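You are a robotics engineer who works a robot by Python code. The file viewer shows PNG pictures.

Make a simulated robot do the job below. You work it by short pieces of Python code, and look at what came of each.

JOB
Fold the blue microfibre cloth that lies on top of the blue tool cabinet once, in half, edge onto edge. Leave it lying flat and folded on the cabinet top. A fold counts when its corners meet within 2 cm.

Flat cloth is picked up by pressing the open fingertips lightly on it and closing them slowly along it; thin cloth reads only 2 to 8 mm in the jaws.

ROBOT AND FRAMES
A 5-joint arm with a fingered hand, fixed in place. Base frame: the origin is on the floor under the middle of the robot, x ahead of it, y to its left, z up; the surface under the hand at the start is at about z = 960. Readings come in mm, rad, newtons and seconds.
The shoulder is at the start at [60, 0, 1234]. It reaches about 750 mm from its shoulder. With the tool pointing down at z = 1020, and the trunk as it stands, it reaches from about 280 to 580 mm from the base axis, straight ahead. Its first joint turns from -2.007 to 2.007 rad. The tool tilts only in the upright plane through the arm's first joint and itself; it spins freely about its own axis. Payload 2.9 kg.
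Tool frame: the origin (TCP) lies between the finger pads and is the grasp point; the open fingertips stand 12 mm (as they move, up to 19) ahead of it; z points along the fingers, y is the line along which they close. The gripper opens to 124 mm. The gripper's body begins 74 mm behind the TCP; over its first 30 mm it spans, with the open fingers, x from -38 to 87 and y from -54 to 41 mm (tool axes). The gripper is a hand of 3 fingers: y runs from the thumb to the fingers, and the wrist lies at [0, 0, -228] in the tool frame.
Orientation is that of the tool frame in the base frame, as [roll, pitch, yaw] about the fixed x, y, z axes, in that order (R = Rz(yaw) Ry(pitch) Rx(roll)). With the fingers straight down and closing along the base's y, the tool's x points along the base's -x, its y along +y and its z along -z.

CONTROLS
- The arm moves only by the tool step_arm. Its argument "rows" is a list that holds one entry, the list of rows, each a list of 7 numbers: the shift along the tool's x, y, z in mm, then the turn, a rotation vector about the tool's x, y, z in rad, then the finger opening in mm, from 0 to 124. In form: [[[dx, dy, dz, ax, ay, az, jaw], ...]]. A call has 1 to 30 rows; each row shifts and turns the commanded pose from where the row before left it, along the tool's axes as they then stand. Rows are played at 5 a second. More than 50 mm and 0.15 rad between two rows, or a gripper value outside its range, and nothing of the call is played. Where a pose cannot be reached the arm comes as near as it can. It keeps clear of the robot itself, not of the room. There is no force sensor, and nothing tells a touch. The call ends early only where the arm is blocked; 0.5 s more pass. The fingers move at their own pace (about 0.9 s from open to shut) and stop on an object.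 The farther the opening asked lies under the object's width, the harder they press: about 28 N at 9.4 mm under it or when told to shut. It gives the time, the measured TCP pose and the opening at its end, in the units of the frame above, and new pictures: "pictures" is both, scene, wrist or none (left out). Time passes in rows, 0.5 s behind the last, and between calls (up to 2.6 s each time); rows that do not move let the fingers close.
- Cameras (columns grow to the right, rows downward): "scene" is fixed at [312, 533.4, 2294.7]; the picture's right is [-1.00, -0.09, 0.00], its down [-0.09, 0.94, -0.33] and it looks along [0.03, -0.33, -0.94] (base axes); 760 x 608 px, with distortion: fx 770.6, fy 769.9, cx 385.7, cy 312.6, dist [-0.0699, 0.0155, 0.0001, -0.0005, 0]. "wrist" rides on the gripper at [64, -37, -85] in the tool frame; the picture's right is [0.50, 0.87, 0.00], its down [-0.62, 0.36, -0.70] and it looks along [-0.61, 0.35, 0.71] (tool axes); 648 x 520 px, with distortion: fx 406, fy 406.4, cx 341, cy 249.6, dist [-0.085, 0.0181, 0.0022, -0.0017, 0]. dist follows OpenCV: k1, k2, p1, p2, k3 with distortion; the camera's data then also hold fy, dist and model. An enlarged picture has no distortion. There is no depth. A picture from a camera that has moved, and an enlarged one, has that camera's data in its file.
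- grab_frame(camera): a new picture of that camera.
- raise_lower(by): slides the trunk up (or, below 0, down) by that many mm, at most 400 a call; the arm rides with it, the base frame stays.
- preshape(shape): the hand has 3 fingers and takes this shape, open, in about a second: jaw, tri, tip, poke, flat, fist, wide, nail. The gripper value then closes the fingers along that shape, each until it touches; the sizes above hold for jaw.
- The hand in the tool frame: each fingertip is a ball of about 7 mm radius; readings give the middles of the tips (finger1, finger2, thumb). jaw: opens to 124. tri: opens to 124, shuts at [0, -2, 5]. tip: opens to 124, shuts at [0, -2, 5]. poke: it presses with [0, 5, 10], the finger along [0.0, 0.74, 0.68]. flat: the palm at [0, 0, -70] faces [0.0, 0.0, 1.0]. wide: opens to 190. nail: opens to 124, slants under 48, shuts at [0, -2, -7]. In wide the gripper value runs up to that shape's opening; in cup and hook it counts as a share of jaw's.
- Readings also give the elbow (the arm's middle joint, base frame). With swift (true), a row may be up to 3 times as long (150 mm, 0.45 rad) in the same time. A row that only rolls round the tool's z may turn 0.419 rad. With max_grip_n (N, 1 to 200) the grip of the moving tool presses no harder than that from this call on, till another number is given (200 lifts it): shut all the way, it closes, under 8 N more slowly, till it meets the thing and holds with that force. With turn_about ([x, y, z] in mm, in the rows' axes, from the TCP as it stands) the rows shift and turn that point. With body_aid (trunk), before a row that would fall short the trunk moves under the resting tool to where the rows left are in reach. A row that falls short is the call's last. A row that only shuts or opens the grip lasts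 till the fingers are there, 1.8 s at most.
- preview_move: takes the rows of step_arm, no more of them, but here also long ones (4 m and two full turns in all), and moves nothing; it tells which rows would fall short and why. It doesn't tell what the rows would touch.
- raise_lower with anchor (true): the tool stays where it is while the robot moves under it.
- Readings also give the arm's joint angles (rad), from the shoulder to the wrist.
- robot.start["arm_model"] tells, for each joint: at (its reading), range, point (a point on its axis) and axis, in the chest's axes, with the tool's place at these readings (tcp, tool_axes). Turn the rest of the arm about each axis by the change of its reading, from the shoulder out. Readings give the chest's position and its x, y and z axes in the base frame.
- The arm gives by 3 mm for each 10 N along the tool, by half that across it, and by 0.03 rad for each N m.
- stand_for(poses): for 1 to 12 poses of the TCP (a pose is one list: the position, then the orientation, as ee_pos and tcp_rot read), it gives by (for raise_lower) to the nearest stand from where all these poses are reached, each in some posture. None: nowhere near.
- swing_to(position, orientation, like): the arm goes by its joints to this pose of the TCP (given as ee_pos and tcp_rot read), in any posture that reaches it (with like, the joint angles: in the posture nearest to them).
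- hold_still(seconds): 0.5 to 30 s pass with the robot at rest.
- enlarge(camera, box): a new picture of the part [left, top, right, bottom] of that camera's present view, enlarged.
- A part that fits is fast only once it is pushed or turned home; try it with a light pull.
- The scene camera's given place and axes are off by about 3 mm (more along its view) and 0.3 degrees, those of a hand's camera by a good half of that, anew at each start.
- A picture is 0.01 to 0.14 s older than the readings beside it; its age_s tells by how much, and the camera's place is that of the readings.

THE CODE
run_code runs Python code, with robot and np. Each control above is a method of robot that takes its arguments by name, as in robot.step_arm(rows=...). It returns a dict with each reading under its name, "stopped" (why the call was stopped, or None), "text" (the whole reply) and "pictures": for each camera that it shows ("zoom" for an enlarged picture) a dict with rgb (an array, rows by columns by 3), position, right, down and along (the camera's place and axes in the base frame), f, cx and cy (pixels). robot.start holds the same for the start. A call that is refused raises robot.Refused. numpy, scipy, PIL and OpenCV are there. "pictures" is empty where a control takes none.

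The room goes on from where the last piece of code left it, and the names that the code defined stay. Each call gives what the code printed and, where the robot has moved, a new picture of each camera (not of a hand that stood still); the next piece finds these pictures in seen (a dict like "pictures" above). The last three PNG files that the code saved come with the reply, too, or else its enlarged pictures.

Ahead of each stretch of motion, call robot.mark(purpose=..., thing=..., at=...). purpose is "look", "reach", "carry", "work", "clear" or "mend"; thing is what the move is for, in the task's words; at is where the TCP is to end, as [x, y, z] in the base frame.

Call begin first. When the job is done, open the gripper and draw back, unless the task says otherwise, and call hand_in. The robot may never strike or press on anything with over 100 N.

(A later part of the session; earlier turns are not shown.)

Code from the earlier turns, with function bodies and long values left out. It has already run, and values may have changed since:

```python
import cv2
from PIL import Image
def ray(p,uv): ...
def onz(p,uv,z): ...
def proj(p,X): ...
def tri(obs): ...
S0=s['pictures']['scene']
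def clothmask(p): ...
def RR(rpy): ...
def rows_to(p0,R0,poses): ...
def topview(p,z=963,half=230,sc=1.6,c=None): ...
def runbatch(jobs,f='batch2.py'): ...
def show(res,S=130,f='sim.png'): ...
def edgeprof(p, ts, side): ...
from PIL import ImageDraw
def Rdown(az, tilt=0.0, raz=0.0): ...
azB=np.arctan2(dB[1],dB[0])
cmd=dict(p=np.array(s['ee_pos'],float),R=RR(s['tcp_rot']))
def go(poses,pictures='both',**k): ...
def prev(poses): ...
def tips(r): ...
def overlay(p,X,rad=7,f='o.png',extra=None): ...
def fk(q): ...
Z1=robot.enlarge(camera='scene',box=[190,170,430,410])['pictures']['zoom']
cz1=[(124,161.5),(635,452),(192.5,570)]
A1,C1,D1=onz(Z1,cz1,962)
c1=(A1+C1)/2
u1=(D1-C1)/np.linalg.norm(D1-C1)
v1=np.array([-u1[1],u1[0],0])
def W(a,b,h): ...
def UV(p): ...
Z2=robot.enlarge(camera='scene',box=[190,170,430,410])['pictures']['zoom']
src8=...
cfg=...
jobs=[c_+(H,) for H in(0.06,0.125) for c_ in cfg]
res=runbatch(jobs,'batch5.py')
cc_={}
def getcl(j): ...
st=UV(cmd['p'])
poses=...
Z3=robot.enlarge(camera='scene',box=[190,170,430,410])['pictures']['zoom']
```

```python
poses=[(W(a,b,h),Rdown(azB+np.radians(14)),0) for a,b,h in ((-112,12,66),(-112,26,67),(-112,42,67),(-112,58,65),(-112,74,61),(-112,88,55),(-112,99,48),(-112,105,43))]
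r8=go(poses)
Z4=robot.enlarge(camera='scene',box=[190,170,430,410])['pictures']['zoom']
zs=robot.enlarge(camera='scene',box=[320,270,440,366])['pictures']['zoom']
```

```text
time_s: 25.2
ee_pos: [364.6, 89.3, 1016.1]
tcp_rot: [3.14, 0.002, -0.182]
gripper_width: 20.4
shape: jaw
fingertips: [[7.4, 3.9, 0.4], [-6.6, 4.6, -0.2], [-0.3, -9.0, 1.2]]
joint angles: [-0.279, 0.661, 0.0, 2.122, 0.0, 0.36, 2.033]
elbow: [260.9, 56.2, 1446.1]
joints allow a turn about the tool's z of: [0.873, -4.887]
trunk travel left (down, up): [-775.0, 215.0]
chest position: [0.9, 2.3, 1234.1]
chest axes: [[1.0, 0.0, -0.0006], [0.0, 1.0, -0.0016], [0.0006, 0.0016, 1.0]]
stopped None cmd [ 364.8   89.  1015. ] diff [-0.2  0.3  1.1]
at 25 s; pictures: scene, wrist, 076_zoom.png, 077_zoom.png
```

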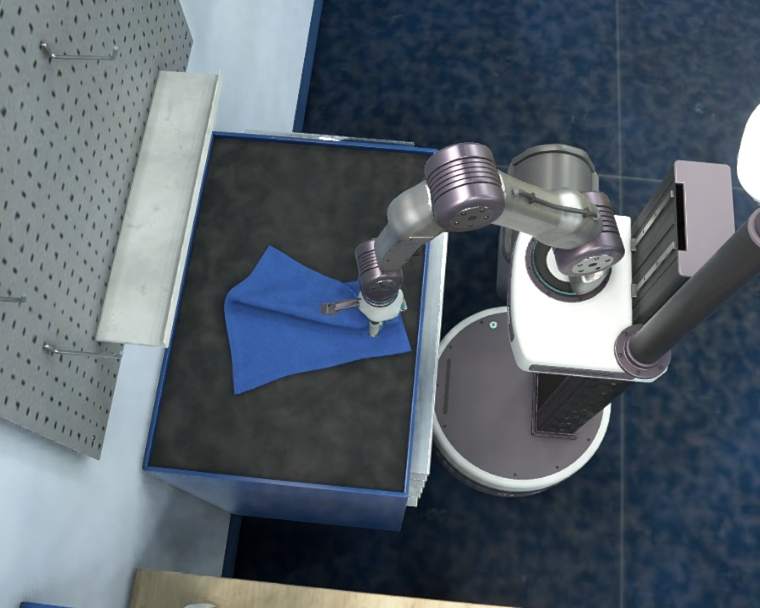

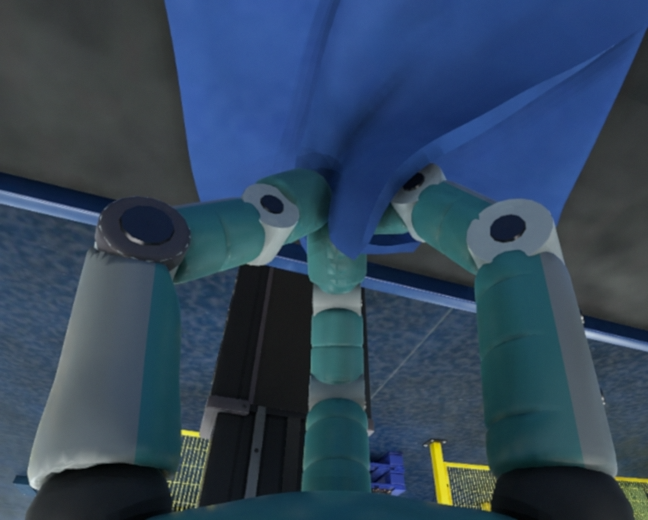

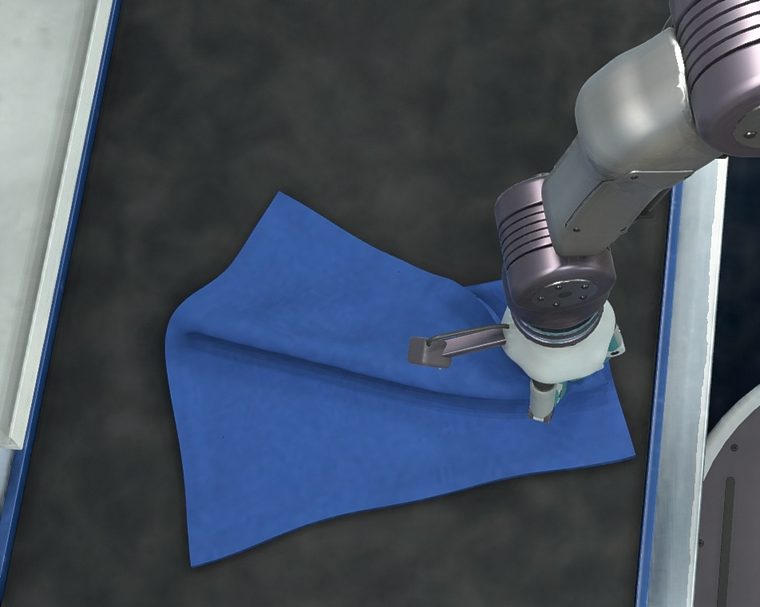

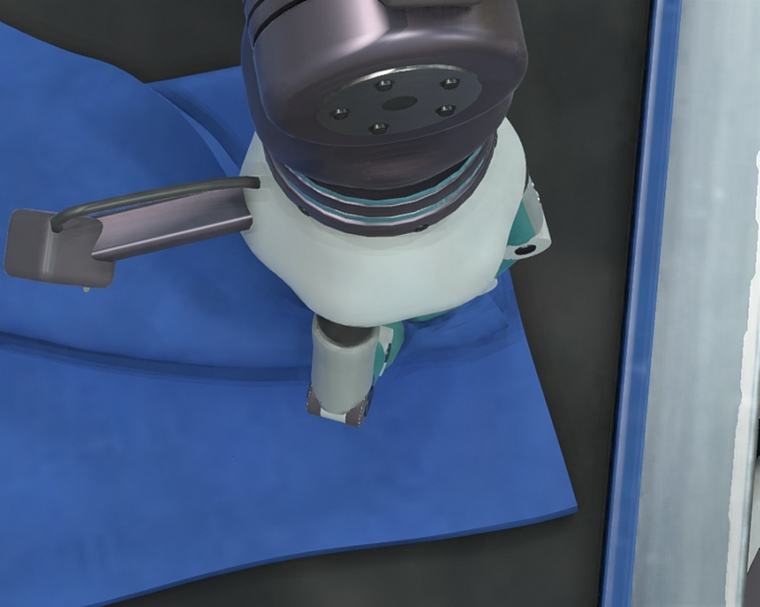

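```python
def uvz(p,px,z=962): return np.array([UV(x)[:2] for x in onz(p,px,z)])
print('C,D,A',uvz(Z4,[(635,455),(191,566),(279,191.5)]))
print('fold',uvz(Z4,[(465,286),(500,281)],968))
W8=r8['pictures']['wrist']
print('fold wrist',uvz(W8,[(646,33),(600,140),(558,218)],968))
def topv(p,z=962,half=230,sc=1.7,f=None,marks=()):
    g=np.arange(-half,half,1/sc);UU,VV=np.meshgrid(-g,g)
    X=c1+UU[...,None]*u1+VV[...,None]*v1;X[...,2]=z
    uv=proj(p,X.reshape(-1,3)).reshape(len(g),len(g),2).astype(np.float32)
    im=Image.fromarray(cv2.remap(p['rgb'],uv[...,0],uv[...,1],cv2.INTER_LINEAR));dr=ImageDraw.Draw(im)
    for a in range(-200,201,50):
        dr.text(((half-a)*sc-8,0),str(a),fill='yellow');dr.text((0,(half+a)*sc-5),str(a),fill='yellow')
        for b in range(-200,201,50):dr.ellipse([(half-a)*sc-1,(half+b)*sc-1,(half-a)*sc+1,(half+b)*sc+1],fill='yellow')
    for a,b in marks:dr.ellipse([(half-a)*sc-4,(half+b)*sc-4,(half-a)*sc+4,(half+b)*sc+4],outline='red')
    if f:im.save(f)
    return im
topv(Z4,f='top.png')
zw=robot.enlarge(camera='wrist',box=[230,120,470,310])['pictures']['zoom'];Image.fromarray(zw['rgb']).save('w.png')
zs=robot.enlarge(camera='scene',box=[355,295,425,351])['pictures']['zoom']
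Image.fromarray(np.clip(zs['rgb']*1.5,0,255).astype(np.uint8)).save('zs.png')
```

```text
C,D,A [[-154.3  164.5]
 [ 169.9  159.3]
 [  47.  -106.6]]
fold [[-68.8   7.7]
 [-94.7  10.8]]
fold wrist [[ -75.9    8.9]
 [-114.7    8.8]
 [-153.5   12. ]]
at 25 s; pictures: top.png, w.png, zs.png
```

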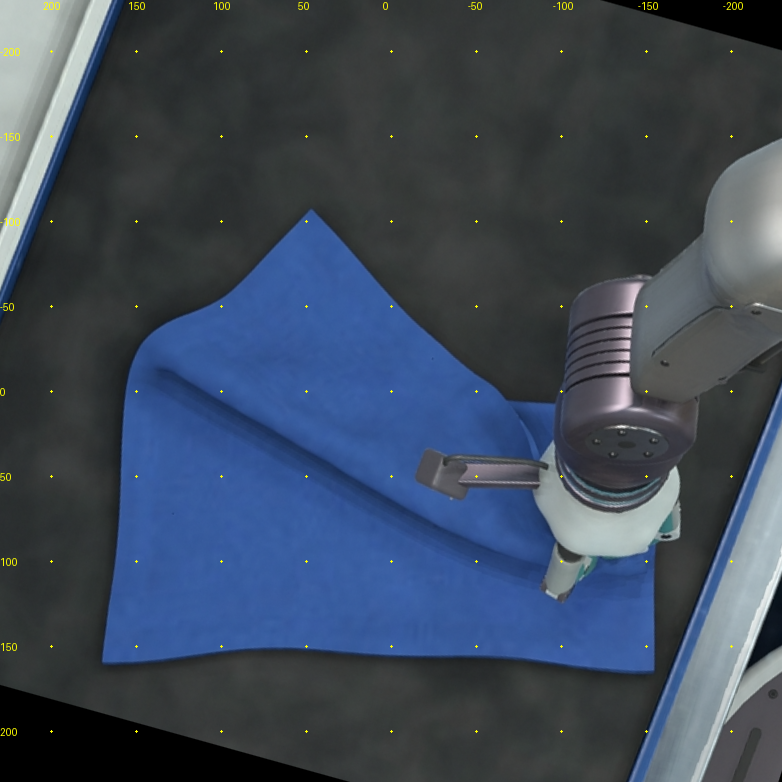

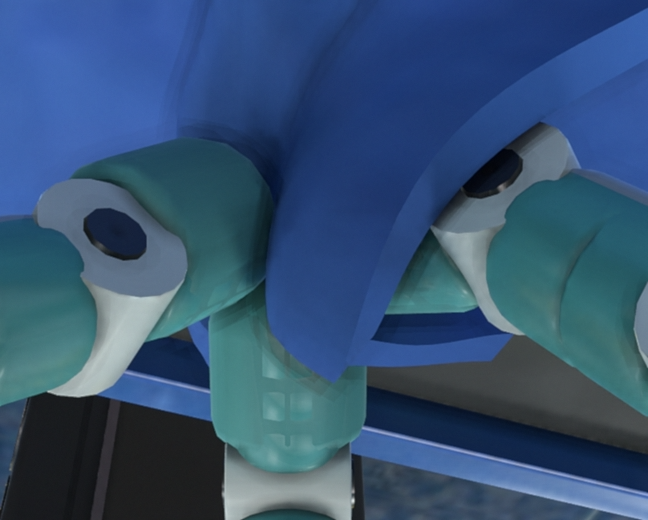

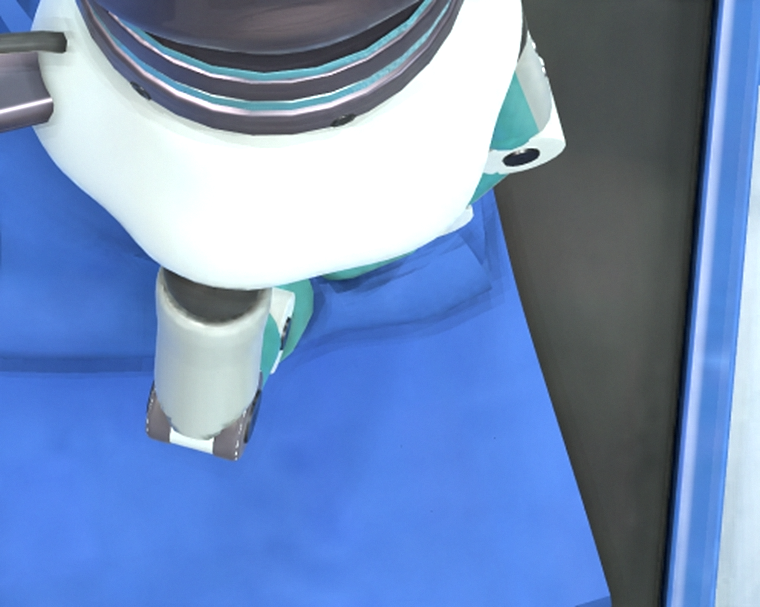

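```python
WT=dict(W8);WT.update(position=np.array([64,-37,-85.]),right=np.array([.5,.866,0]),down=np.array([-.6178,.3574,-.7004]),along=np.array([-.6066,.3502,.7137]))
def onplane(p,px,n,d):
    r=ray(p,px);o=p['position'];return o+r*((d-o@n)/(r@n))[:,None]
for name,px in dict(j124=[(52,109),(33,217)],j74=[(147,150),(25,217)],j29=[(232,180),(112,217)],shut=[(270,203),(146,224)]).items():
    print(name,onplane(WT,px,np.array([1,0,0.]),8.5))
def cornerB(p,px):
    R=RR(r8['tcp_rot']);r=ray(p,px)[0]
    for z in (1030,1020,1010,1000,990):
        X=onz(p,px,z)[0];print(z,UV(X),R.T@(X-r8['ee_pos']))
cornerB(W8,[(417,247)])
print('side curl',[UV(x) for x in onz(zs,[(492,290),(460,232)],1005)])
```

```text
j124 [[  8.5 -68.5 -13.7]
 [  8.5 -58.4 -39.8]]
j74 [[  8.5 -50.  -14. ]
 [  8.5 -59.3 -40.3]]
j29 [[  8.5 -32.3 -12. ]
 [  8.5 -48.8 -34.3]]
shut [[  8.5 -23.  -14.3]
 [  8.5 -43.6 -33.1]]
1030 [-108.9   88.1   58. ] [ 11.6  13.1 -13.9]
1020 [-118.8   85.7   48. ] [ 4.4 20.3 -3.9]
1010 [-128.7   83.3   38. ] [-2.7 27.5  6.1]
1000 [-138.5   80.9   28. ] [-9.9 34.6 16.2]
990 [-148.4   78.5   18. ] [-17.   41.8  26.2]
side curl [array([-145.7,  121.1,   33. ]), array([-143.4,  110.1,   33. ])]
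at 25 s; pictures: none, as the robot has not moved
```

```python
src9=r'''
from batch2 import *
RS=np.array([0.0088,0.0215,0.044,0.069]);JT=np.array([[0.023,0.0155,0.0436,0.0343],[0.032,0.016,0.049,0.038],[0.05,0.0186,0.059,0.045],[0.0685,0.0187,0.0584,0.045]])
class C5(C4):
    def balls(s,st):
        a=st[3];c,sn=np.cos(a),np.sin(a);d=DIRS@np.array([[c,sn,0],[-sn,c,0],[0,0,1]]);r=st[4]
        j=[np.interp(r,RS,JT[:,k]) for k in range(4)]
        rr=np.array([r,(2*r+j[0])/3,(r+2*j[0])/3,j[0],(2*j[0]+j[2])/3,(j[0]+2*j[2])/3]);zz=np.array([0,j[1]/3,2*j[1]/3,j[1],(2*j[1]+j[3])/3,(j[1]+2*j[3])/3])+0.005
        b=(st[:3]+d[None]*rr[:,None,None]+zz[:,None,None]*np.array([0,0,1.])).reshape(-1,3)
        if getattr(s,'mir',False):b=b*[-1,1,1]
        return b
def mk(N,c,mesh):
    cl=C5(N=N,c=c,mesh=mesh.replace('mir','one'),kd=0.05 if mesh=='soft' else 1,mu=0.9,mus=0.7);cl.mir=mesh=='mir';cl.th=0.003
    cl.x[:,2]+=2e-4*np.random.RandomState(0).rand(len(cl.x));return cl
def run5(job):
    cl=mk(*job);sn=[];y0=-np.pi/4;y1=y0+np.radians(14);z=-0.002;g=-0.162+0.0311
    cl.play([[g,g,0.02,y0,0.044],[g,g,z,y0,0.044]],T=0.12)
    cl.play([[g,g,z,y0,0.044],[g+0.018,g+0.018,z,y0,0.02],[g+0.025,g+0.025,z+0.002,y0,0.0088]],T=0.9,snap=sn)
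    o=np.array([-0.008,0,0,0,0])
    for seg in ([[-0.1095,-0.073,0.074,y1,0.0088]],[[-0.111,-0.041,0.076,y1,0.0088],[-0.112,0.005,0.068,y1,0.0088]],[[-0.112,0.042,0.07,y1,0.0088],[-0.112,0.088,0.058,y1,0.0088],[-0.112,0.105,0.046,y1,0.0088]]):
        cl.play([cl.st]+[np.array(q)+o for q in seg],speed=0.13);cl.play([cl.st,cl.st],T=0.15,snap=sn)
    return job,cl,sn
def dr(cl,x,**k):
    if cl.mir:
        T=cl.T;cl.T=T[:,::-1];im=draw(cl,x*[-1,1,1],**k);cl.T=T;return im
    return draw(cl,x,**k)
'''
open('m5.py','w').write(src9)
open('pool.py','w').write(r'''
import pickle,sys,importlib
from multiprocessing import Pool
if __name__=='__main__':
    mod,fn,jobs=pickle.load(open('jobs.pk','rb'));f=getattr(importlib.import_module(mod),fn)
    with Pool(2) as p:res=p.map(f,jobs,1)
    pickle.dump(res,open('res.pk','wb'))
''')
import m5
jobs=[(19,0.02,'one'),(19,0.028,'one'),(19,0.02,'mir'),(19,0.02,'alt'),(19,0.028,'alt'),(19,0.022,'soft'),(23,0.025,'one'),(23,0.02,'alt')]
res5=runbatch(('m5','run5',jobs),'pool.py')
ims=[np.hstack([m5.dr(cl,x,S=160,el=1.45,txt=str(j)) for x in sn]) for j,cl,sn in res5]
Image.fromarray(np.vstack([np.hstack(ims[i:i+2]) for i in range(0,len(ims),2)])).save('sim.png')
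for j,cl,sn in res5:
    k=cl.I[0,0] if cl.mir else cl.I[-1,0];kb=cl.I[-1,0] if cl.mir else cl.I[0,0]
    print(j,[(1e3*x[k,:2]).round().tolist() for x in sn],1e3*sn[-1][kb])
print(uvz(Z2,[(145,154)]),uvz(Z3,[(208,154)]),uvz(Z4,[(279,191.5)]))
```

```text
104.75514793395996
(19, 0.02, 'one') [[159.0, -163.0], [108.0, -173.0], [61.0, -155.0], [4.0, -107.0]] [-131.    58.2   56.1]
(19, 0.028, 'one') [[161.0, -162.0], [123.0, -173.0], [81.0, -164.0], [32.0, -115.0]] [-134.3  137.    90.3]
(19, 0.02, 'mir') [[-163.0, -162.0], [-128.0, -171.0], [-87.0, -154.0], [-56.0, -92.0]] [138.3 106.6  75. ]
(19, 0.02, 'alt') [[157.0, -163.0], [103.0, -165.0], [60.0, -119.0], [10.0, -60.0]] [-140.8   81.4   80.1]
(19, 0.028, 'alt') [[161.0, -162.0], [112.0, -175.0], [66.0, -153.0], [41.0, -79.0]] [-157.8   75.6   43.7]
(19, 0.022, 'soft') [[160.0, -162.0], [124.0, -169.0], [80.0, -158.0], [23.0, -112.0]] [-133.8   80.6   30.7]
(23, 0.025, 'one') [[161.0, -162.0], [118.0, -168.0], [76.0, -151.0], [25.0, -95.0]] [-123.6   63.6   41.7]
(23, 0.02, 'alt') [[162.0, -162.0], [125.0, -167.0], [84.0, -157.0], [25.0, -122.0]] [-139.    85.3   60.9]
[[ 138.3 -164.3]] [[  92.1 -151.5]] [[  47.  -106.6]]
at 25 s; pictures: sim.png
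```

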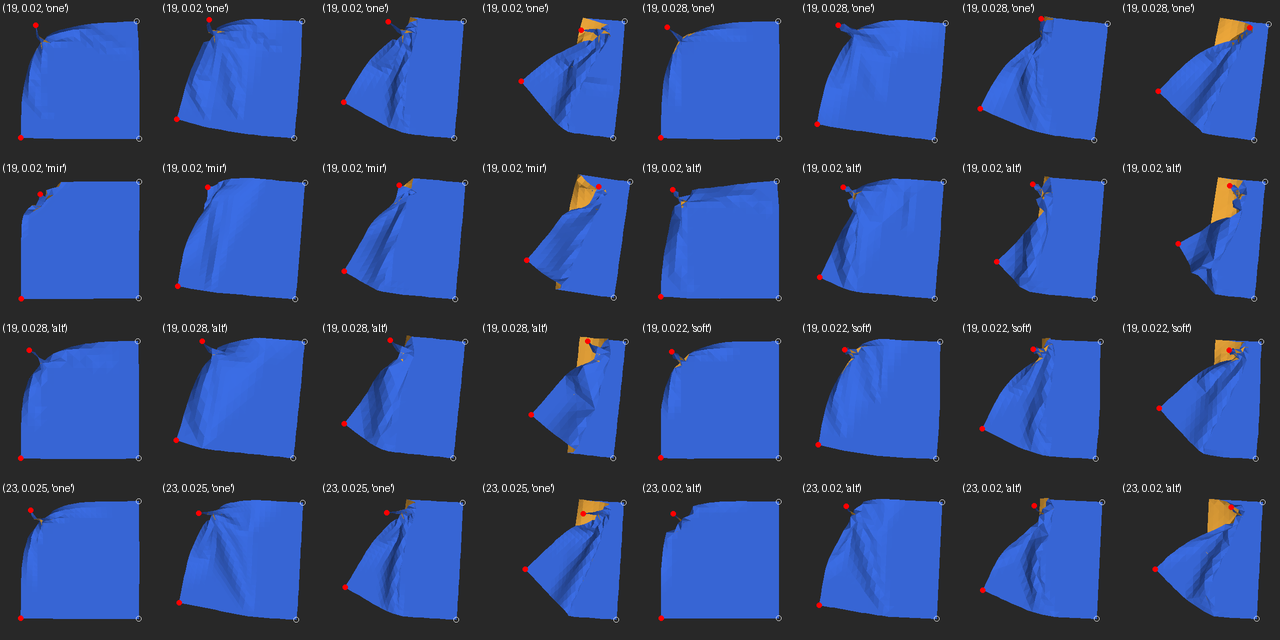

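```python
open('m6.py','w').write(r'''
from m5 import *
import copy
REL={'plain':[([0,0,-0.034,0,0],.35),([0,0,-0.034,0,0.03],.35),([0,0,0.04,0,0.035],.4)],
'sweepL':[([0,0,-0.04,0,0],.35),([0,0.004,-0.04,0,0.01],.2),([0,0.065,-0.04,0,0.01],.6),([0,0.075,0.03,0,0.02],.35)],
'sweepH':[([0,0,-0.025,0,0],.3),([0,0.004,-0.025,0,0.012],.2),([0,0.075,-0.03,0,0.012],.6),([0,0.085,0.03,0,0.02],.35)],
'sweepW':[([0,0,-0.036,0,0],.35),([0,0,-0.038,0,0.025],.3),([0,0.085,-0.038,0,0.025],.7),([0,0.095,0.03,0,0.03],.35)]}
def rel(job):
    cl,name=job;e=cl.st.copy();sn=[]
    for d,T in REL[name]:cl.play([cl.st,e+np.array(d)],T=T,snap=sn)
    cl.wait(0.4);sn.append(cl.x.copy());return name,cl,sn
''')
import m6
sel=[1,3,5,6,7]
res6=runbatch(('m6','rel',[(res5[i][1],n) for i in sel for n in m6.REL]),'pool.py')
Image.fromarray(np.vstack([np.hstack([m5.dr(cl,sn[-1],S=220,el=1.45,txt=n) for n,cl,sn in res6[i*4:i*4+4]]) for i in range(len(sel))])).save('sim.png')
print([(n,cl.err()[0]) for n,cl,sn in res6])
```

```text
Traceback (most recent call last):
  File "code34", line 16, in <module>
    res6=runbatch(('m6','rel',[(res5[i][1],n) for i in sel for n in m6.REL]),'pool.py')
  File "code12", line 60, in runbatch
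    pickle.dump(jobs,open('jobs.pk','wb'));t0=time.time()
    ~~~~~~~~~~~^^^^^^^^^^^^^^^^^^^^^^^^^^^
_pickle.PicklingError: Can't pickle <class 'm5.C5'>: it's not the same object as m5.C5
at 25 s; pictures: none, as the robot has not moved
```

```python
t=open('m6.py').read().replace("cl,name=job;","dd,name=job;cl=C5.__new__(C5);cl.__dict__.update(dd);")
open('m6.py','w').write(t)
res6=runbatch(('m6','rel',[(dict(res5[i][1].__dict__),n) for i in sel for n in m6.REL]),'pool.py')
Image.fromarray(np.vstack([np.hstack([m5.dr(cl,sn[-1],S=220,el=1.45,txt=n) for n,cl,sn in res6[i*4:i*4+4]]) for i in range(len(sel))])).save('sim.png')
print([(n,cl.err()[0]) for n,cl,sn in res6])
```

```text
138.86153101921082
[('plain', 113), ('sweepL', 39), ('sweepH', 45), ('sweepW', 30), ('plain', 100), ('sweepL', 64), ('sweepH', 19), ('sweepW', 5), ('plain', 108), ('sweepL', 11), ('sweepH', 9), ('sweepW', 74), ('plain', 34), ('sweepL', 47), ('sweepH', 49), ('sweepW', 63), ('plain', 81), ('sweepL', 13), ('sweepH', 20), ('sweepW', 14)]
at 25 s; pictures: sim.png
```

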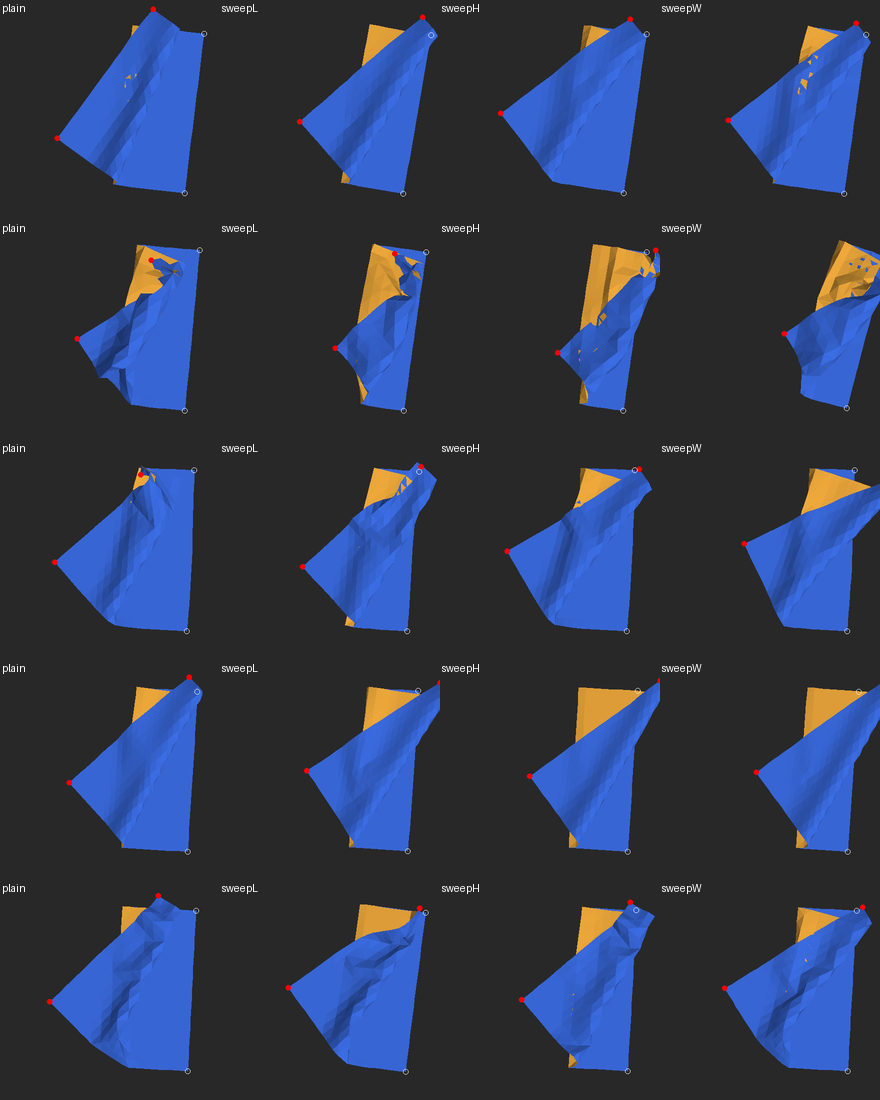

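```python
print('wall foot',onz(S0,[(313,5),(297,125),(232,520),(222,572)],0))
def onx(p,px,x):
    r=ray(p,px);o=p['position'];return o+r*((x-o[0])/r[:,0])[:,None]
for x in(770,790):print('shelf back',x,onx(S0,[(160,71),(97,343)],x))
for z in (1200,1250,1300):print('shelf front',onz(S0,[(221,74),(166,347)],z))
open('m7.py','w').write(r'''
from m6 import *
def cd(cl,sx,sy):
    M=cl.bary([[sx*0.162,sy*0.162],[sx*0.122,sy*0.122]])@cl.x;d=(M[1]-M[0]);d[2]=0
    return M[0],d/np.linalg.norm(d)
def step2(job):
    dd,H,spin,back=job;cl=C5.__new__(C5);cl.__dict__.update(dd);sn=[cl.x.copy()]
    p,d=cd(cl,1,-1);y0=np.arctan2(d[1],d[0])-np.pi/2;c=p+d*0.044;z=-0.002
    cl.play([[c[0],c[1],0.04,y0,0.044],[c[0],c[1],z,y0,0.044]],T=0.2);c2=c+d*0.034
    cl.play([cl.st,[c2[0],c2[1],z+0.001,y0,0.0088]],T=0.8)
    q,d2=cd(cl,1,1);p1=q+d2*back;p1[2]=0.012
    y1=np.arctan2(-d2[1],-d2[0])-np.pi/2+spin
    P=np.vstack([cl.st[:3],arc(cl.st[:3],p1,H)]);a=np.linspace(0,1,len(P))
    cl.play(np.c_[P,y0+(y1-y0)*a,np.full(len(P),0.0088)],snap=sn,ns=4,speed=0.18)
    e=cl.st.copy();cl.play([e,e+[0,0,0,0,0.03],e+[0,0,0.07,0,0.035]],T=0.7);cl.wait(0.5);sn.append(cl.x.copy())
    return (H,spin,back),cl,sn
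''')
res7=runbatch(('m7','step2',[(dict(res6[i*4][1].__dict__),H,0,0.06) for H in (0.05,0.1) for i in (0,2,3,4)]),'pool.py')
Image.fromarray(np.vstack([np.hstack([m5.dr(cl,x,S=150,el=1.45,txt=str(n)) for x in sn]) for n,cl,sn in res7])).save('sim.png')
print([(n,cl.err()) for n,cl,sn in res7])
```

```text
wall foot [[  772.9 -1467.      0. ]
 [  760.6  -939.2     0. ]
 [  772.7   400.8     0. ]
 [  779.    547.3     0. ]]
shelf back 770 [[ 770.  -246.  1215.2]
 [ 770.   238.5 1212.2]]
shelf back 790 [[ 790.  -280.  1168. ]
 [ 790.   225.6 1165. ]]
shelf front [[ 669.9 -259.4 1200. ]
 [ 669.7  231.3 1200. ]]
shelf front [[ 653.6 -223.2 1250. ]
 [ 653.3  245.1 1250. ]]
shelf front [[ 637.2 -187.  1300. ]
 [ 637.   258.9 1300. ]]
 97.31720733642578
[((0.05, 0, 0.06), [36, 36]), ((0.05, 0, 0.06), [157, 72]), ((0.05, 0, 0.06), [78, 69]), ((0.05, 0, 0.06), [41, 95]), ((0.1, 0, 0.06), [134, 144]), ((0.1, 0, 0.06), [184, 64]), ((0.1, 0, 0.06), [70, 72]), ((0.1, 0, 0.06), [160, 18])]
at 25 s; pictures: sim.png
```

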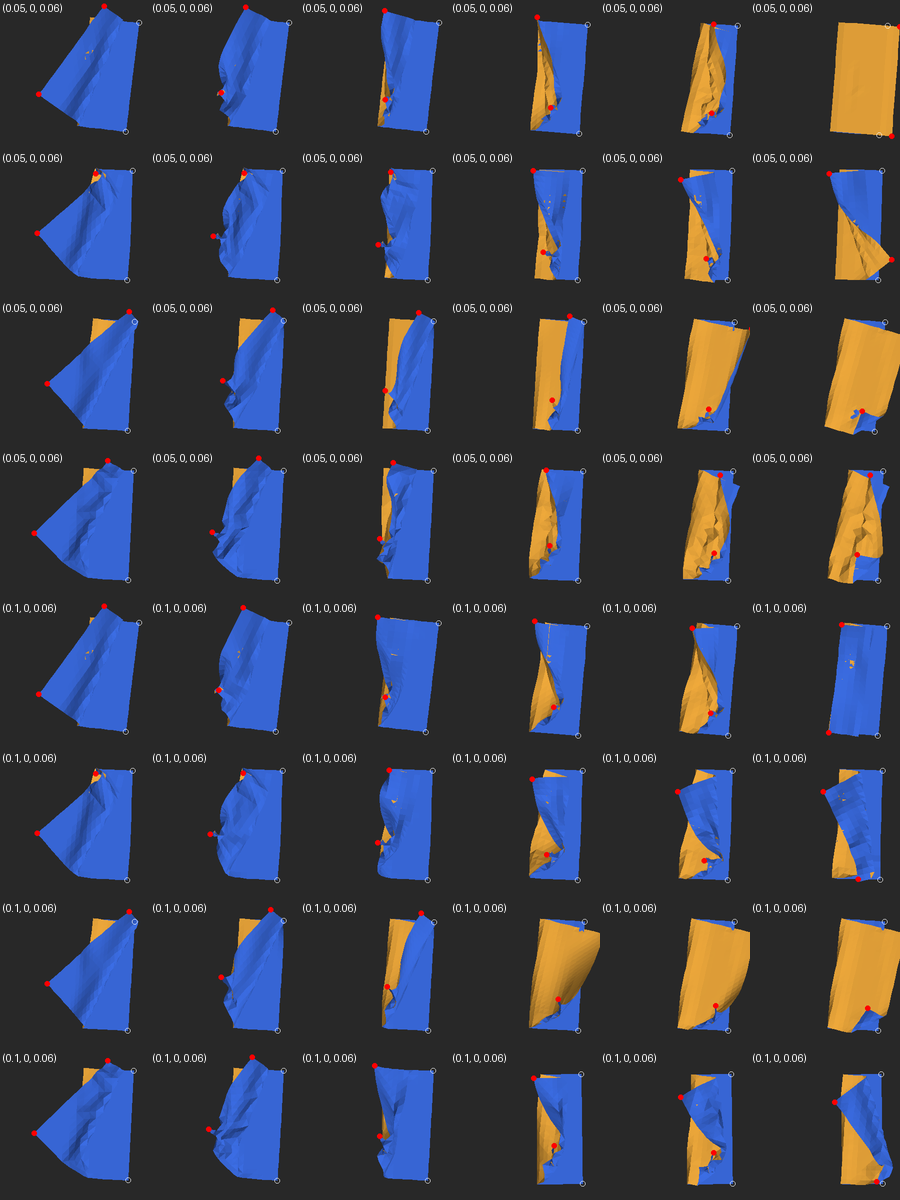

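```python
open('m8.py','w').write(r'''
from m7 import *
from PIL import Image,ImageDraw
class C6(C5):
    ext=None
    def step(s,pin=None,tgt=None):
        if s.ext is not None:s.ext(s)
        Cloth.step(s)
def ld(dd):
    cl=C6.__new__(C6);cl.__dict__.update(dd);return cl
def mk2(N,c,mesh,kd,mus):
    cl=C6(N=N,c=c,mesh=mesh,kd=kd,mu=1.2,mus=mus,ks=80.);cl.mir=False;cl.th=0.003;cl.muf=1.5
    cl.x[:,2]+=2e-4*np.random.RandomState(0).rand(len(cl.x));return cl
def run8(job):
    cl=mk2(*job);sn=[];y0=-np.pi/4;y1=y0+np.radians(14);z=-0.001;g=-0.162+0.0311
    P=cl.bary([[-0.162+0.062,-0.160]]);PT=P.T.tocsr();P2=cl.bary([[-0.160,-0.162+0.05],[-0.160,-0.162+0.03]]);PT2=P2.T.tocsr()
    def ext(s):
        s.v[:,2]+=s.dt/s.m*(PT@np.clip(5*(0.028-P@s.x[:,2]),0,0.1)-PT2@np.clip(30*(P2@s.x[:,2]),0,0.1))
    cl.ext=ext
    cl.play([[g,g,0.02,y0,0.044],[g,g,z,y0,0.044],[g,g,z,y0,0.044]],T=0.25)
    cl.play([cl.st,[g+0.018,g+0.018,z+0.002,y0,0.02],[g+0.025,g+0.025,z+0.005,y0,0.0088]],T=0.8);cl.ext=None
    cl.play([cl.st,cl.st],T=0.1);sn.append((cl.x.copy(),cl.st))
    o=np.array([-0.005,0,0,0,0])
    for seg in ([[-0.1095,-0.073,0.075,y1,0.0088]],[[-0.111,-0.041,0.077,y1,0.0088],[-0.112,0.005,0.069,y1,0.0088]],[[-0.112,0.042,0.071,y1,0.0088],[-0.112,0.088,0.059,y1,0.0088],[-0.112,0.105,0.047,y1,0.0088]]):
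        cl.play([cl.st]+[np.array(q)+o for q in seg],speed=0.13);cl.play([cl.st,cl.st],T=0.15);sn.append((cl.x.copy(),cl.st))
    return job,dict(cl.__dict__),sn
def wview(cl,x,st,S=0.3):
    th=np.array([-np.sin(st[3]),np.cos(st[3]),0]);Y=-th;Z=np.array([0,0,-1.]);R=np.stack([np.cross(Y,Z),Y,Z],1)
    o=st[:3]+[0,0,0.007]+R@np.array([.064,-.037,-.085]);Cm=R@np.array([[.5,.866,0],[-.6178,.3574,-.7004],[-.6066,.3502,.7137]]).T
    im=Image.new('RGB',(648,520),(50,50,50));d=ImageDraw.Draw(im);c=(x-o)@Cm;uv=c[:,:2]/np.maximum(c[:,2:],1e-3)*406+[341,250]
    P=x[cl.T];n=np.cross(P[:,1]-P[:,0],P[:,2]-P[:,0]);n/=np.linalg.norm(n,axis=1)[:,None]+1e-12;it=[]
    for t in range(len(P)):
        if c[cl.T[t],2].min()>0.02:it.append((np.linalg.norm(P[t].mean(0)-o),0,t))
    Bc=(cl.balls(st)-o)@Cm
    for k,b in enumerate(Bc):it.append((np.linalg.norm(b)-0.003,1,k))
    for _,ty,t in sorted(it,reverse=True):
        if ty:b=Bc[t];q=b[:2]/b[2]*406+[341,250];r=406*.0075/b[2];d.ellipse([*(q-r),*(q+r)],fill=(40,140,130),outline='black')
        else:
            col=(np.array([60,110,230]) if n[t]@(o-P[t,0])>0 else np.array([240,170,60]))*(0.45+0.55*abs(n[t]@np.array([.3,.4,.86])))
            d.polygon([tuple(a) for a in uv[cl.T[t]]],fill=tuple(col.astype(int)))
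    return np.array(im.resize((200,160),Image.LANCZOS))
''')
import m8
jobs=[(21,0.02,'soft',0.02,0.6),(21,0.027,'soft',0.02,0.6),(21,0.02,'soft',0.1,0.6),(21,0.027,'soft',0.006,0.6),(21,0.025,'one',0.1,0.6),(21,0.02,'alt',0.1,0.6)]
res8=runbatch(('m8','run8',jobs),'pool.py')
rows=[]
for j,dd,sn in res8:
    cl=m8.ld(dd)
    rows.append(np.hstack([m5.dr(cl,x,S=160,el=1.45,txt=str(j)) for x,st in sn]+[m8.wview(cl,*sn[k]) for k in (0,1,3)]))
    print(j,[(1e3*x[cl.I[-1,0],:2]).round().tolist() for x,st in sn],1e3*sn[-1][0][0])
Image.fromarray(np.vstack(rows)).save('sim.png')
```

```text
69.41036939620972
(21, 0.02, 'soft', 0.02, 0.6) [[160.0, -162.0], [134.0, -162.0], [92.0, -150.0], [40.0, -105.0]] [-137.8   80.5   56.3]
(21, 0.027, 'soft', 0.02, 0.6) [[161.0, -162.0], [153.0, -162.0], [164.0, -81.0], [153.0, 8.0]] [-105.   111.8   88.5]
(21, 0.02, 'soft', 0.1, 0.6) [[161.0, -162.0], [130.0, -165.0], [89.0, -154.0], [28.0, -113.0]] [-119.5   75.6   52.3]
(21, 0.027, 'soft', 0.006, 0.6) [[160.0, -162.0], [143.0, -161.0], [134.0, -134.0], [159.0, 56.0]] [-127.4   72.2   72.7]
(21, 0.025, 'one', 0.1, 0.6) [[161.0, -162.0], [131.0, -164.0], [92.0, -154.0], [44.0, -110.0]] [-140.4   89.1   78.8]
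(21, 0.02, 'alt', 0.1, 0.6) [[161.0, -162.0], [134.0, -164.0], [93.0, -151.0], [37.0, -103.0]] [-146.    96.8   59. ]
at 25 s; pictures: sim.png
```

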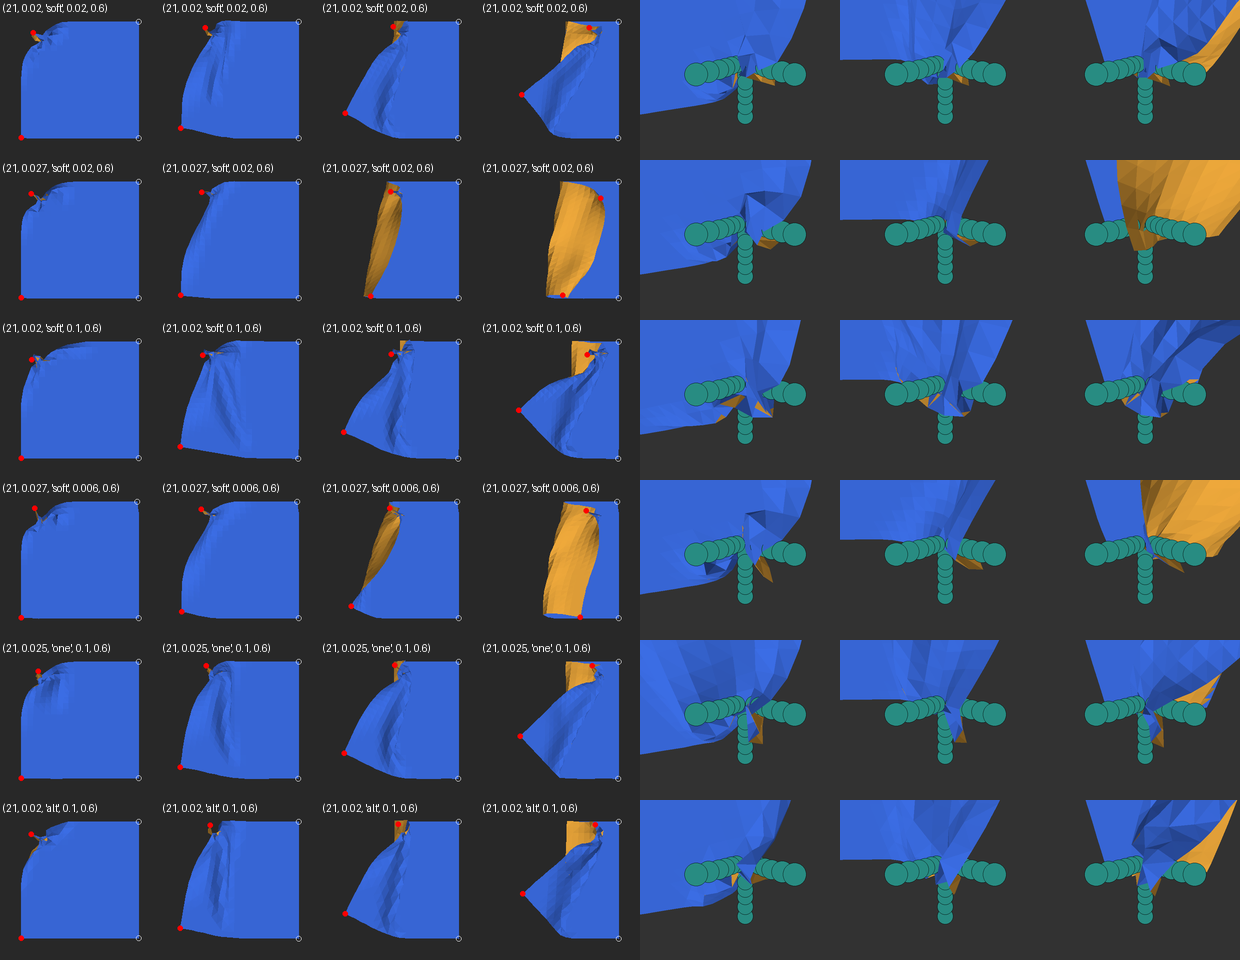

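```python
open('m9.py','w').write(r'''
from m8 import *
def rel9(job):
    dd,spin,dx,dy,z,mode=job;cl=ld(dd);e=cl.st.copy();sn=[]
    e1=e+[dx,dy,0,np.radians(spin),0];e1[2]=z
    cl.play([e,e1],T=0.7,snap=sn)
    a=e1[3]+np.pi/2+np.pi/3;f=np.array([np.cos(a),np.sin(a),0,0,0])
    o=np.array([-0.5,0.866,0,0,0])
    if mode=='plain':cl.play([e1,e1+[0,0,0,0,0.035],e1+[0,0,0.06,0,0.04]],T=0.8)
    elif mode=='spat':cl.play([e1,e1+o*0.025+[0,0,0,0,0.025],e1+o*0.06+[0,0,0.005,0,0.035],e1+o*0.085+[0,0,0.05,0,0.04]],T=0.9)
    cl.wait(0.4);sn.append(cl.x.copy());return job[1:],dict(cl.__dict__),sn
''')
opts=[(sp_,0,0,0.014,m_) for sp_ in(0,45,85,125) for m_ in('plain','spat')]
res9=runbatch(('m9','rel9',[(res8[i][1],*o) for i in (0,4,5) for o in opts]),'pool.py')
def grid(ims,n,f='sim.png'):Image.fromarray(np.vstack([np.hstack(ims[i:i+n]) for i in range(0,len(ims),n)])).save(f)
ims=[]
for i in range(3):
    for k in(0,1):ims+=[m5.dr(m8.ld(dd),sn[k],S=165,el=1.45,txt=str(j)) for j,dd,sn in res9[i*8:i*8+8]]
grid(ims,8)
print([m8.ld(dd).err()[0] for j,dd,sn in res9])
```

```text
117.4837293624878
[55, 15, 67, 34, 83, 65, 77, 72, 40, 18, 42, 30, 17, 40, 23, 32, 93, 31, 117, 96, 74, 108, 59, 37]
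at 25 s; pictures: sim.png
```

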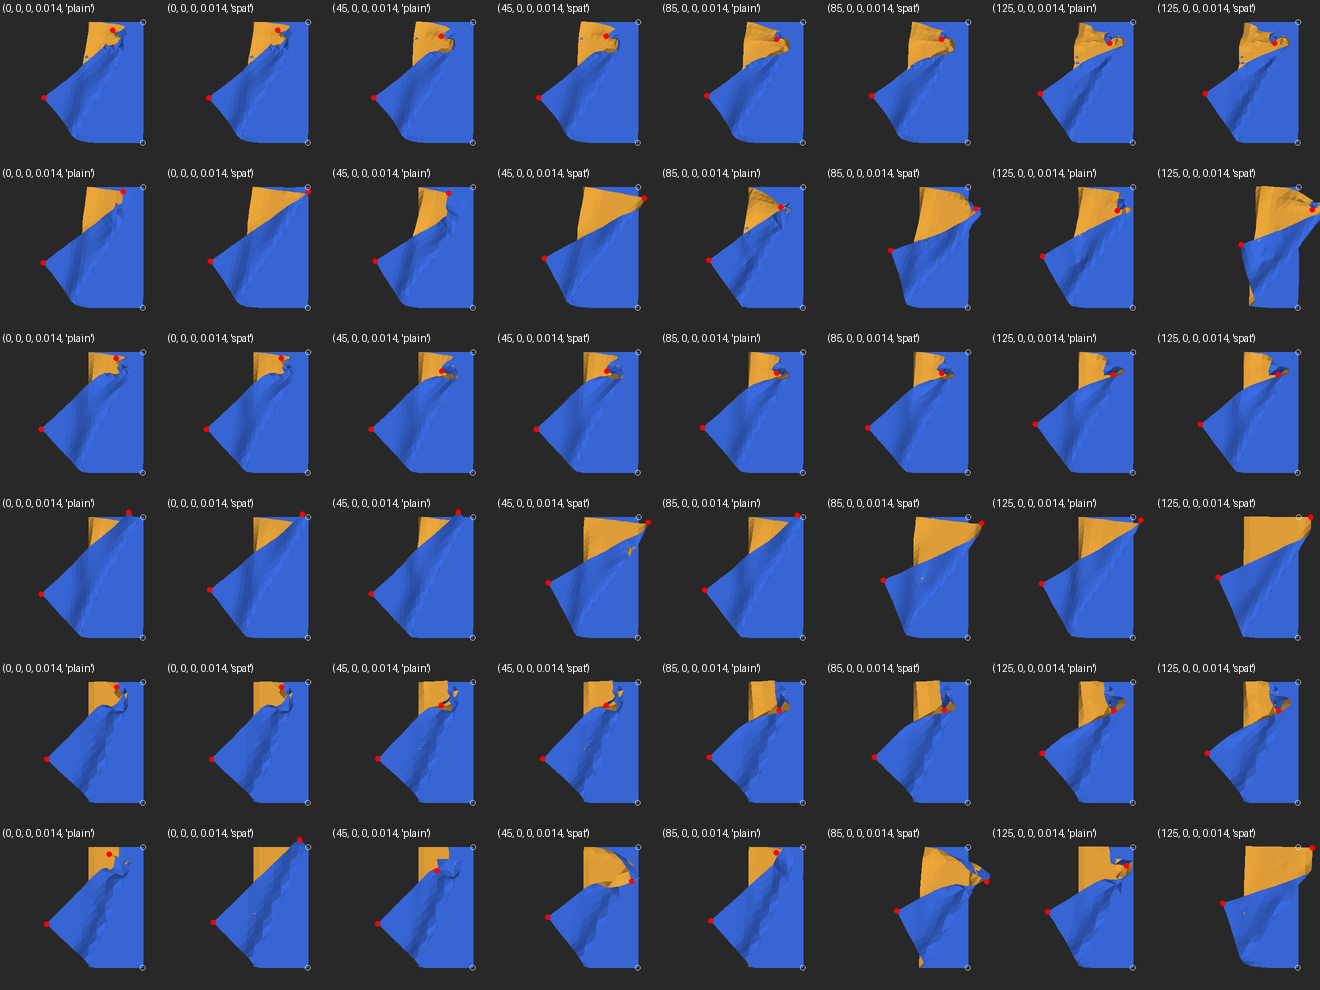

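```python
open('m10.py','w').write(r'''
from m9 import *
def grabA(cl,hood,back=0.044):
    p,d=cd(cl,1,-1);y0=np.arctan2(d[1],d[0])-np.pi/2;c=p+d*back;z=-0.001
    if hood:
        a,b=([[0.162-0.062,-0.160]],[[0.160,-0.112],[0.160,-0.132]]) if hood=='AB' else ([[0.160,-0.1]],[[0.112,-0.16],[0.132,-0.16]])
        P=cl.bary(a);PT=P.T.tocsr();P2=cl.bary(b);PT2=P2.T.tocsr()
        def ext(s):s.v[:,2]+=s.dt/s.m*(PT@np.clip(5*(0.028-P@s.x[:,2]),0,0.1)-PT2@np.clip(30*(P2@s.x[:,2]),0,0.1))
        cl.ext=ext
    cl.play([[c[0],c[1],0.04,y0,0.044],[c[0],c[1],z,y0,0.044],[c[0],c[1],z,y0,0.044]],T=0.3);c2=c+d*0.034
    cl.play([cl.st,[c2[0],c2[1],z+0.004,y0,0.0088]],T=0.8);cl.ext=None
def st2(job):
    dd,hood,H,yend=job;cl=ld(dd);sn=[cl.x.copy()];grabA(cl,hood);y0=cl.st[3]
    q,d2=cd(cl,1,1);p1=q+[-0.05,-0.055,0];p1[2]=0.014
    P=np.vstack([cl.st[:3],arc(cl.st[:3],p1,H,pw=0.8)]);a=np.linspace(0,1,len(P))
    cl.play(np.c_[P,y0+(np.radians(yend-90)-y0)*a,np.full(len(P),0.0088)],snap=sn,ns=3,speed=0.2)
    e1=cl.st.copy();o=np.array([0.5,0.866,0,0,0])
    cl.play([e1,e1+o*0.025+[0,0,0,0,0.025],e1+o*0.06+[0,0,0.005,0,0.035],e1+o*0.085+[0,0,0.05,0,0.04]],T=0.9);cl.wait(0.4);sn.append(cl.x.copy())
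    return job[1:],dict(cl.__dict__),sn
''')
import m10
jobs=[(res9[i*8+1][1],hood,H,ye) for hood,H,ye in (('AB',0.06,90),('AB',0.12,90),(None,0.06,60),(None,0.12,60)) for i in range(3)]
res10=runbatch(('m10','st2',jobs),'pool.py')
grid([m5.dr(m8.ld(dd),x,S=135,el=1.45,txt=str(j)) for j,dd,sn in res10 for x in sn],10)
print([(j,m8.ld(dd).err()) for j,dd,sn in res10])
```

```text
137.58635139465332
[(('AB', 0.06, 90), [10, 84]), (('AB', 0.06, 90), [33, 32]), (('AB', 0.06, 90), [69, 44]), (('AB', 0.12, 90), [4, 89]), (('AB', 0.12, 90), [32, 75]), (('AB', 0.12, 90), [115, 13]), ((None, 0.06, 60), [7, 58]), ((None, 0.06, 60), [32, 32]), ((None, 0.06, 60), [74, 79]), ((None, 0.12, 60), [97, 37]), ((None, 0.12, 60), [32, 25]), ((None, 0.12, 60), [70, 61])]
at 25 s; pictures: sim.png
```

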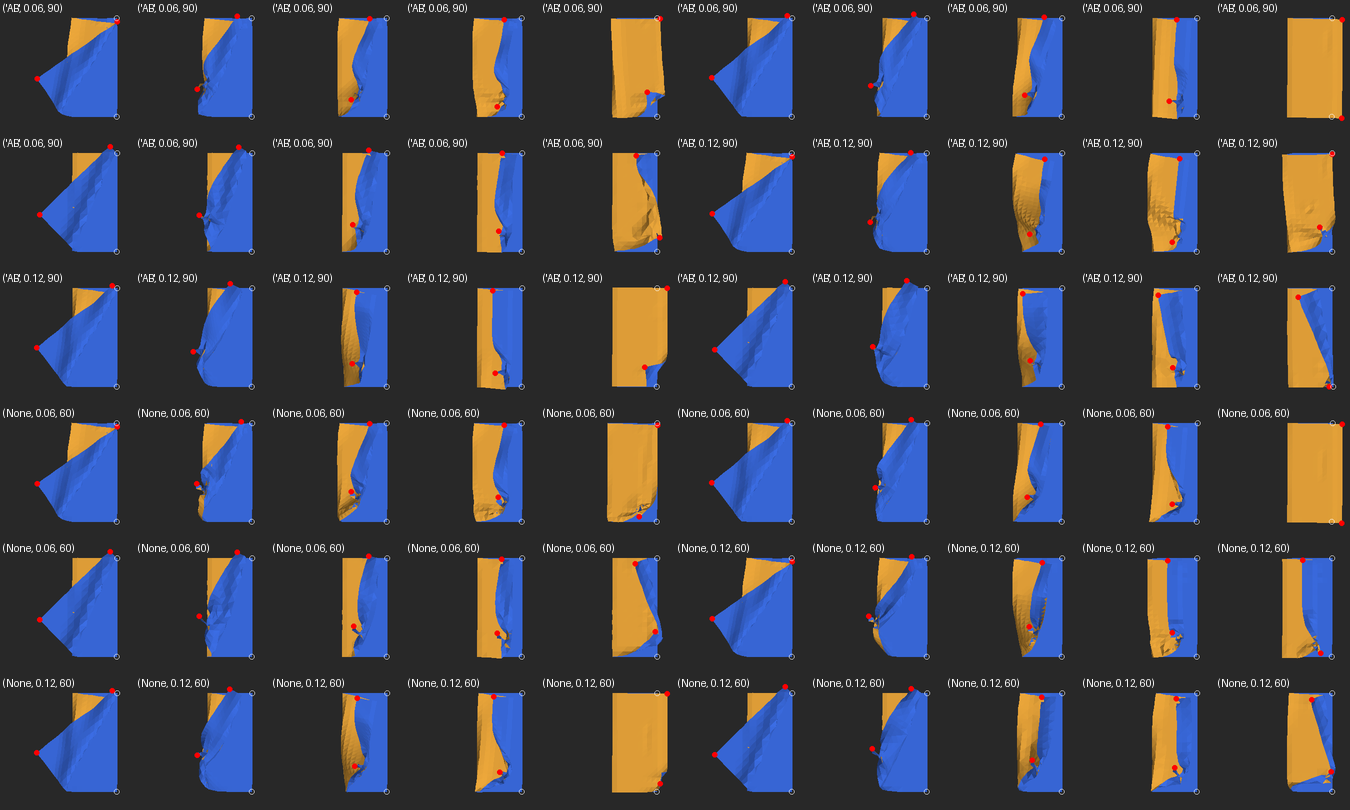

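```python
open('m11.py','w').write(r'''
from m10 import *
def rel11(job):
    dd,spin,dx,dy,z,ang,L,r1=job;cl=ld(dd);e=cl.st.copy();sn=[]
    e1=e+[dx,dy,0,np.radians(spin),0];e1[2]=z
    cl.play([e,e1],T=0.55);a=np.radians(ang);o=np.array([np.cos(a),np.sin(a),0,0,0]);R=np.array([0,0,0,0,r1-0.0088])
    cl.play([e1,e1+o*L*0.3+R*0.7,e1+o*L*0.7+R,e1+o*L+R+[0,0,0.05,0,0]],T=0.9)
    cl.wait(0.4);sn.append(cl.x.copy())
    M=cl.bary([[-0.162,-0.162],[-0.147,-0.162],[-0.162,-0.147],[-0.14,-0.07],[-0.14,0.07]])@cl.x;n=np.cross(M[1]-M[0],M[2]-M[0])
    return job[1:],dict(cl.__dict__),sn,(cl.err()[0],round(n[2]/np.linalg.norm(n),1),(1e3*(M[3]-M[4])[:2]).round().tolist())
''')
opts=[(0,0,0,.008,120,.085,.044),(0,0,0,.025,120,.1,.044),(0,0,0,.014,90,.1,.044),(0,0,0,.014,120,.11,.06),(25,-.005,-.01,.014,130,.085,.044),(45,-.01,-.015,.014,135,.085,.044),(45,-.01,-.015,.025,135,.085,.044),(125,-.02,-.025,.014,135,.06,.044)]
res11=runbatch(('m11','rel11',[(res8[i][1],*o) for i in (0,4,5) for o in opts]),'pool.py')
grid([m5.dr(m8.ld(dd),sn[0],S=165,el=1.45,txt=str(j).replace(' ','').replace('0.','.')) for j,dd,sn,e in res11],8)
for k,o in enumerate(opts):print(o,[(e[0],float(e[1]),e[2]) for e in [res11[i*8+k][3] for i in range(3)]])
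```

```text
122.59465503692627
(0, 0, 0, 0.008, 120, 0.085, 0.044) [(22, -0.1, [10.0, 14.0]), (9, 1.0, [11.0, 33.0]), (51, -0.9, [6.0, 45.0])]
(0, 0, 0, 0.025, 120, 0.1, 0.044) [(18, -0.6, [8.0, 5.0]), (10, 1.0, [11.0, 30.0]), (39, 0.2, [9.0, 32.0])]
(0, 0, 0, 0.014, 90, 0.1, 0.044) [(49, -0.8, [17.0, 26.0]), (50, 0.4, [21.0, 58.0]), (28, -0.9, [20.0, 66.0])]
(0, 0, 0, 0.014, 120, 0.11, 0.06) [(25, -0.2, [11.0, 15.0]), (10, 1.0, [11.0, 29.0]), (15, 0.5, [1.0, 32.0])]
(25, -0.005, -0.01, 0.014, 130, 0.085, 0.044) [(9, -0.4, [5.0, 0.0]), (21, 0.9, [11.0, 30.0]), (34, -1.0, [-0.0, 32.0])]
(45, -0.01, -0.015, 0.014, 135, 0.085, 0.044) [(4, -0.5, [0.0, 0.0]), (91, 0.9, [10.0, 30.0]), (32, -0.9, [2.0, 32.0])]
(45, -0.01, -0.015, 0.025, 135, 0.085, 0.044) [(5, -0.5, [0.0, 0.0]), (7, 0.8, [8.0, 23.0]), (21, -0.9, [6.0, 32.0])]
(125, -0.02, -0.025, 0.014, 135, 0.06, 0.044) [(6, -1.0, [-6.0, -1.0]), (33, -0.8, [5.0, 11.0]), (29, 0.4, [-2.0, 32.0])]
at 25 s; pictures: sim.png
```

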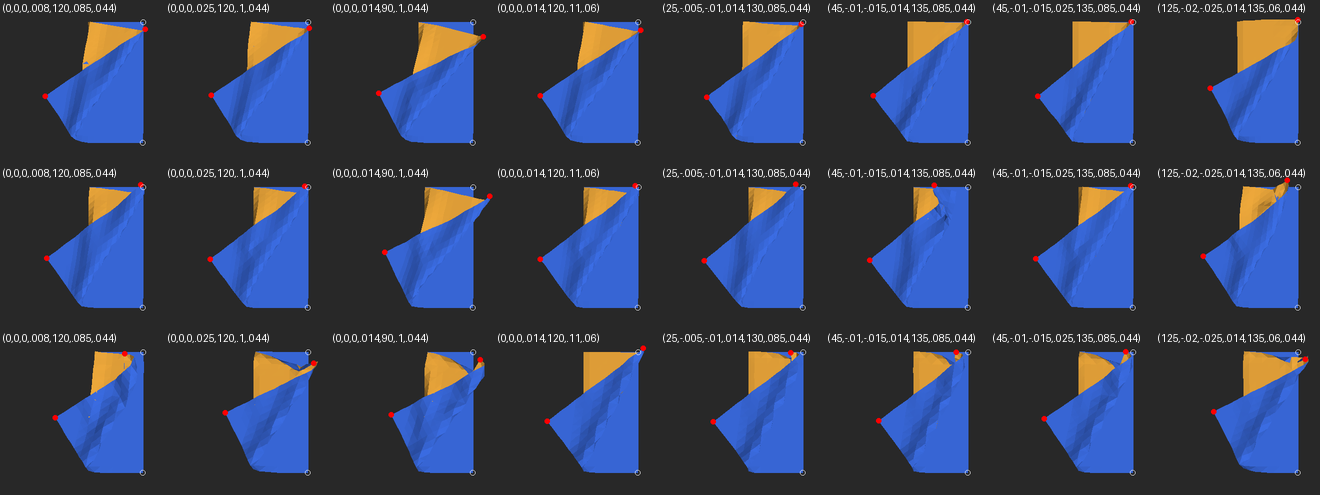

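```python
n=7;f=(1-np.cos(np.linspace(0,np.pi,n+1)[1:]))/2*0.4+0.6*np.linspace(0,1,n+1)[1:]
poses=[(W(-112-9*t,105-11*t,43-22*t),Rdown(azB+np.radians(14+45*t)),0) for t in f]
r9=go(poses)
Z5=robot.enlarge(camera='scene',box=[190,170,430,410])['pictures']['zoom']
topv(Z5,f='top.png')
zs=robot.enlarge(camera='scene',box=[320,270,440,366])['pictures']['zoom'];Image.fromarray(np.clip(zs['rgb']*1.3,0,255).astype(np.uint8)).save('zs.png')
```

```text
time_s: 27.0
ee_pos: [359.7, 75.0, 995.5]
tcp_rot: [-3.141, 0.008, 0.599]
gripper_width: 20.0
shape: jaw
fingertips: [[7.4, 3.9, 0.4], [-7.3, 4.3, 1.5], [0.0, -7.3, 0.5]]
joint angles: [-0.241, 0.721, 0.0, 2.157, 0.0, 0.269, 1.211]
elbow: [273.4, 51.2, 1429.4]
joints allow a turn about the tool's z of: [1.745, -4.189]
trunk travel left (down, up): [-775.0, 215.0]
chest position: [1.0, 2.2, 1234.1]
chest axes: [[1.0, 0.0, -0.0007], [0.0, 1.0, -0.0014], [0.0007, 0.0014, 1.0]]
stopped None cmd [360.3  75.5 993. ] diff [-0.6 -0.5  2.5]
at 28 s; pictures: scene, wrist, top.png, zs.png
```

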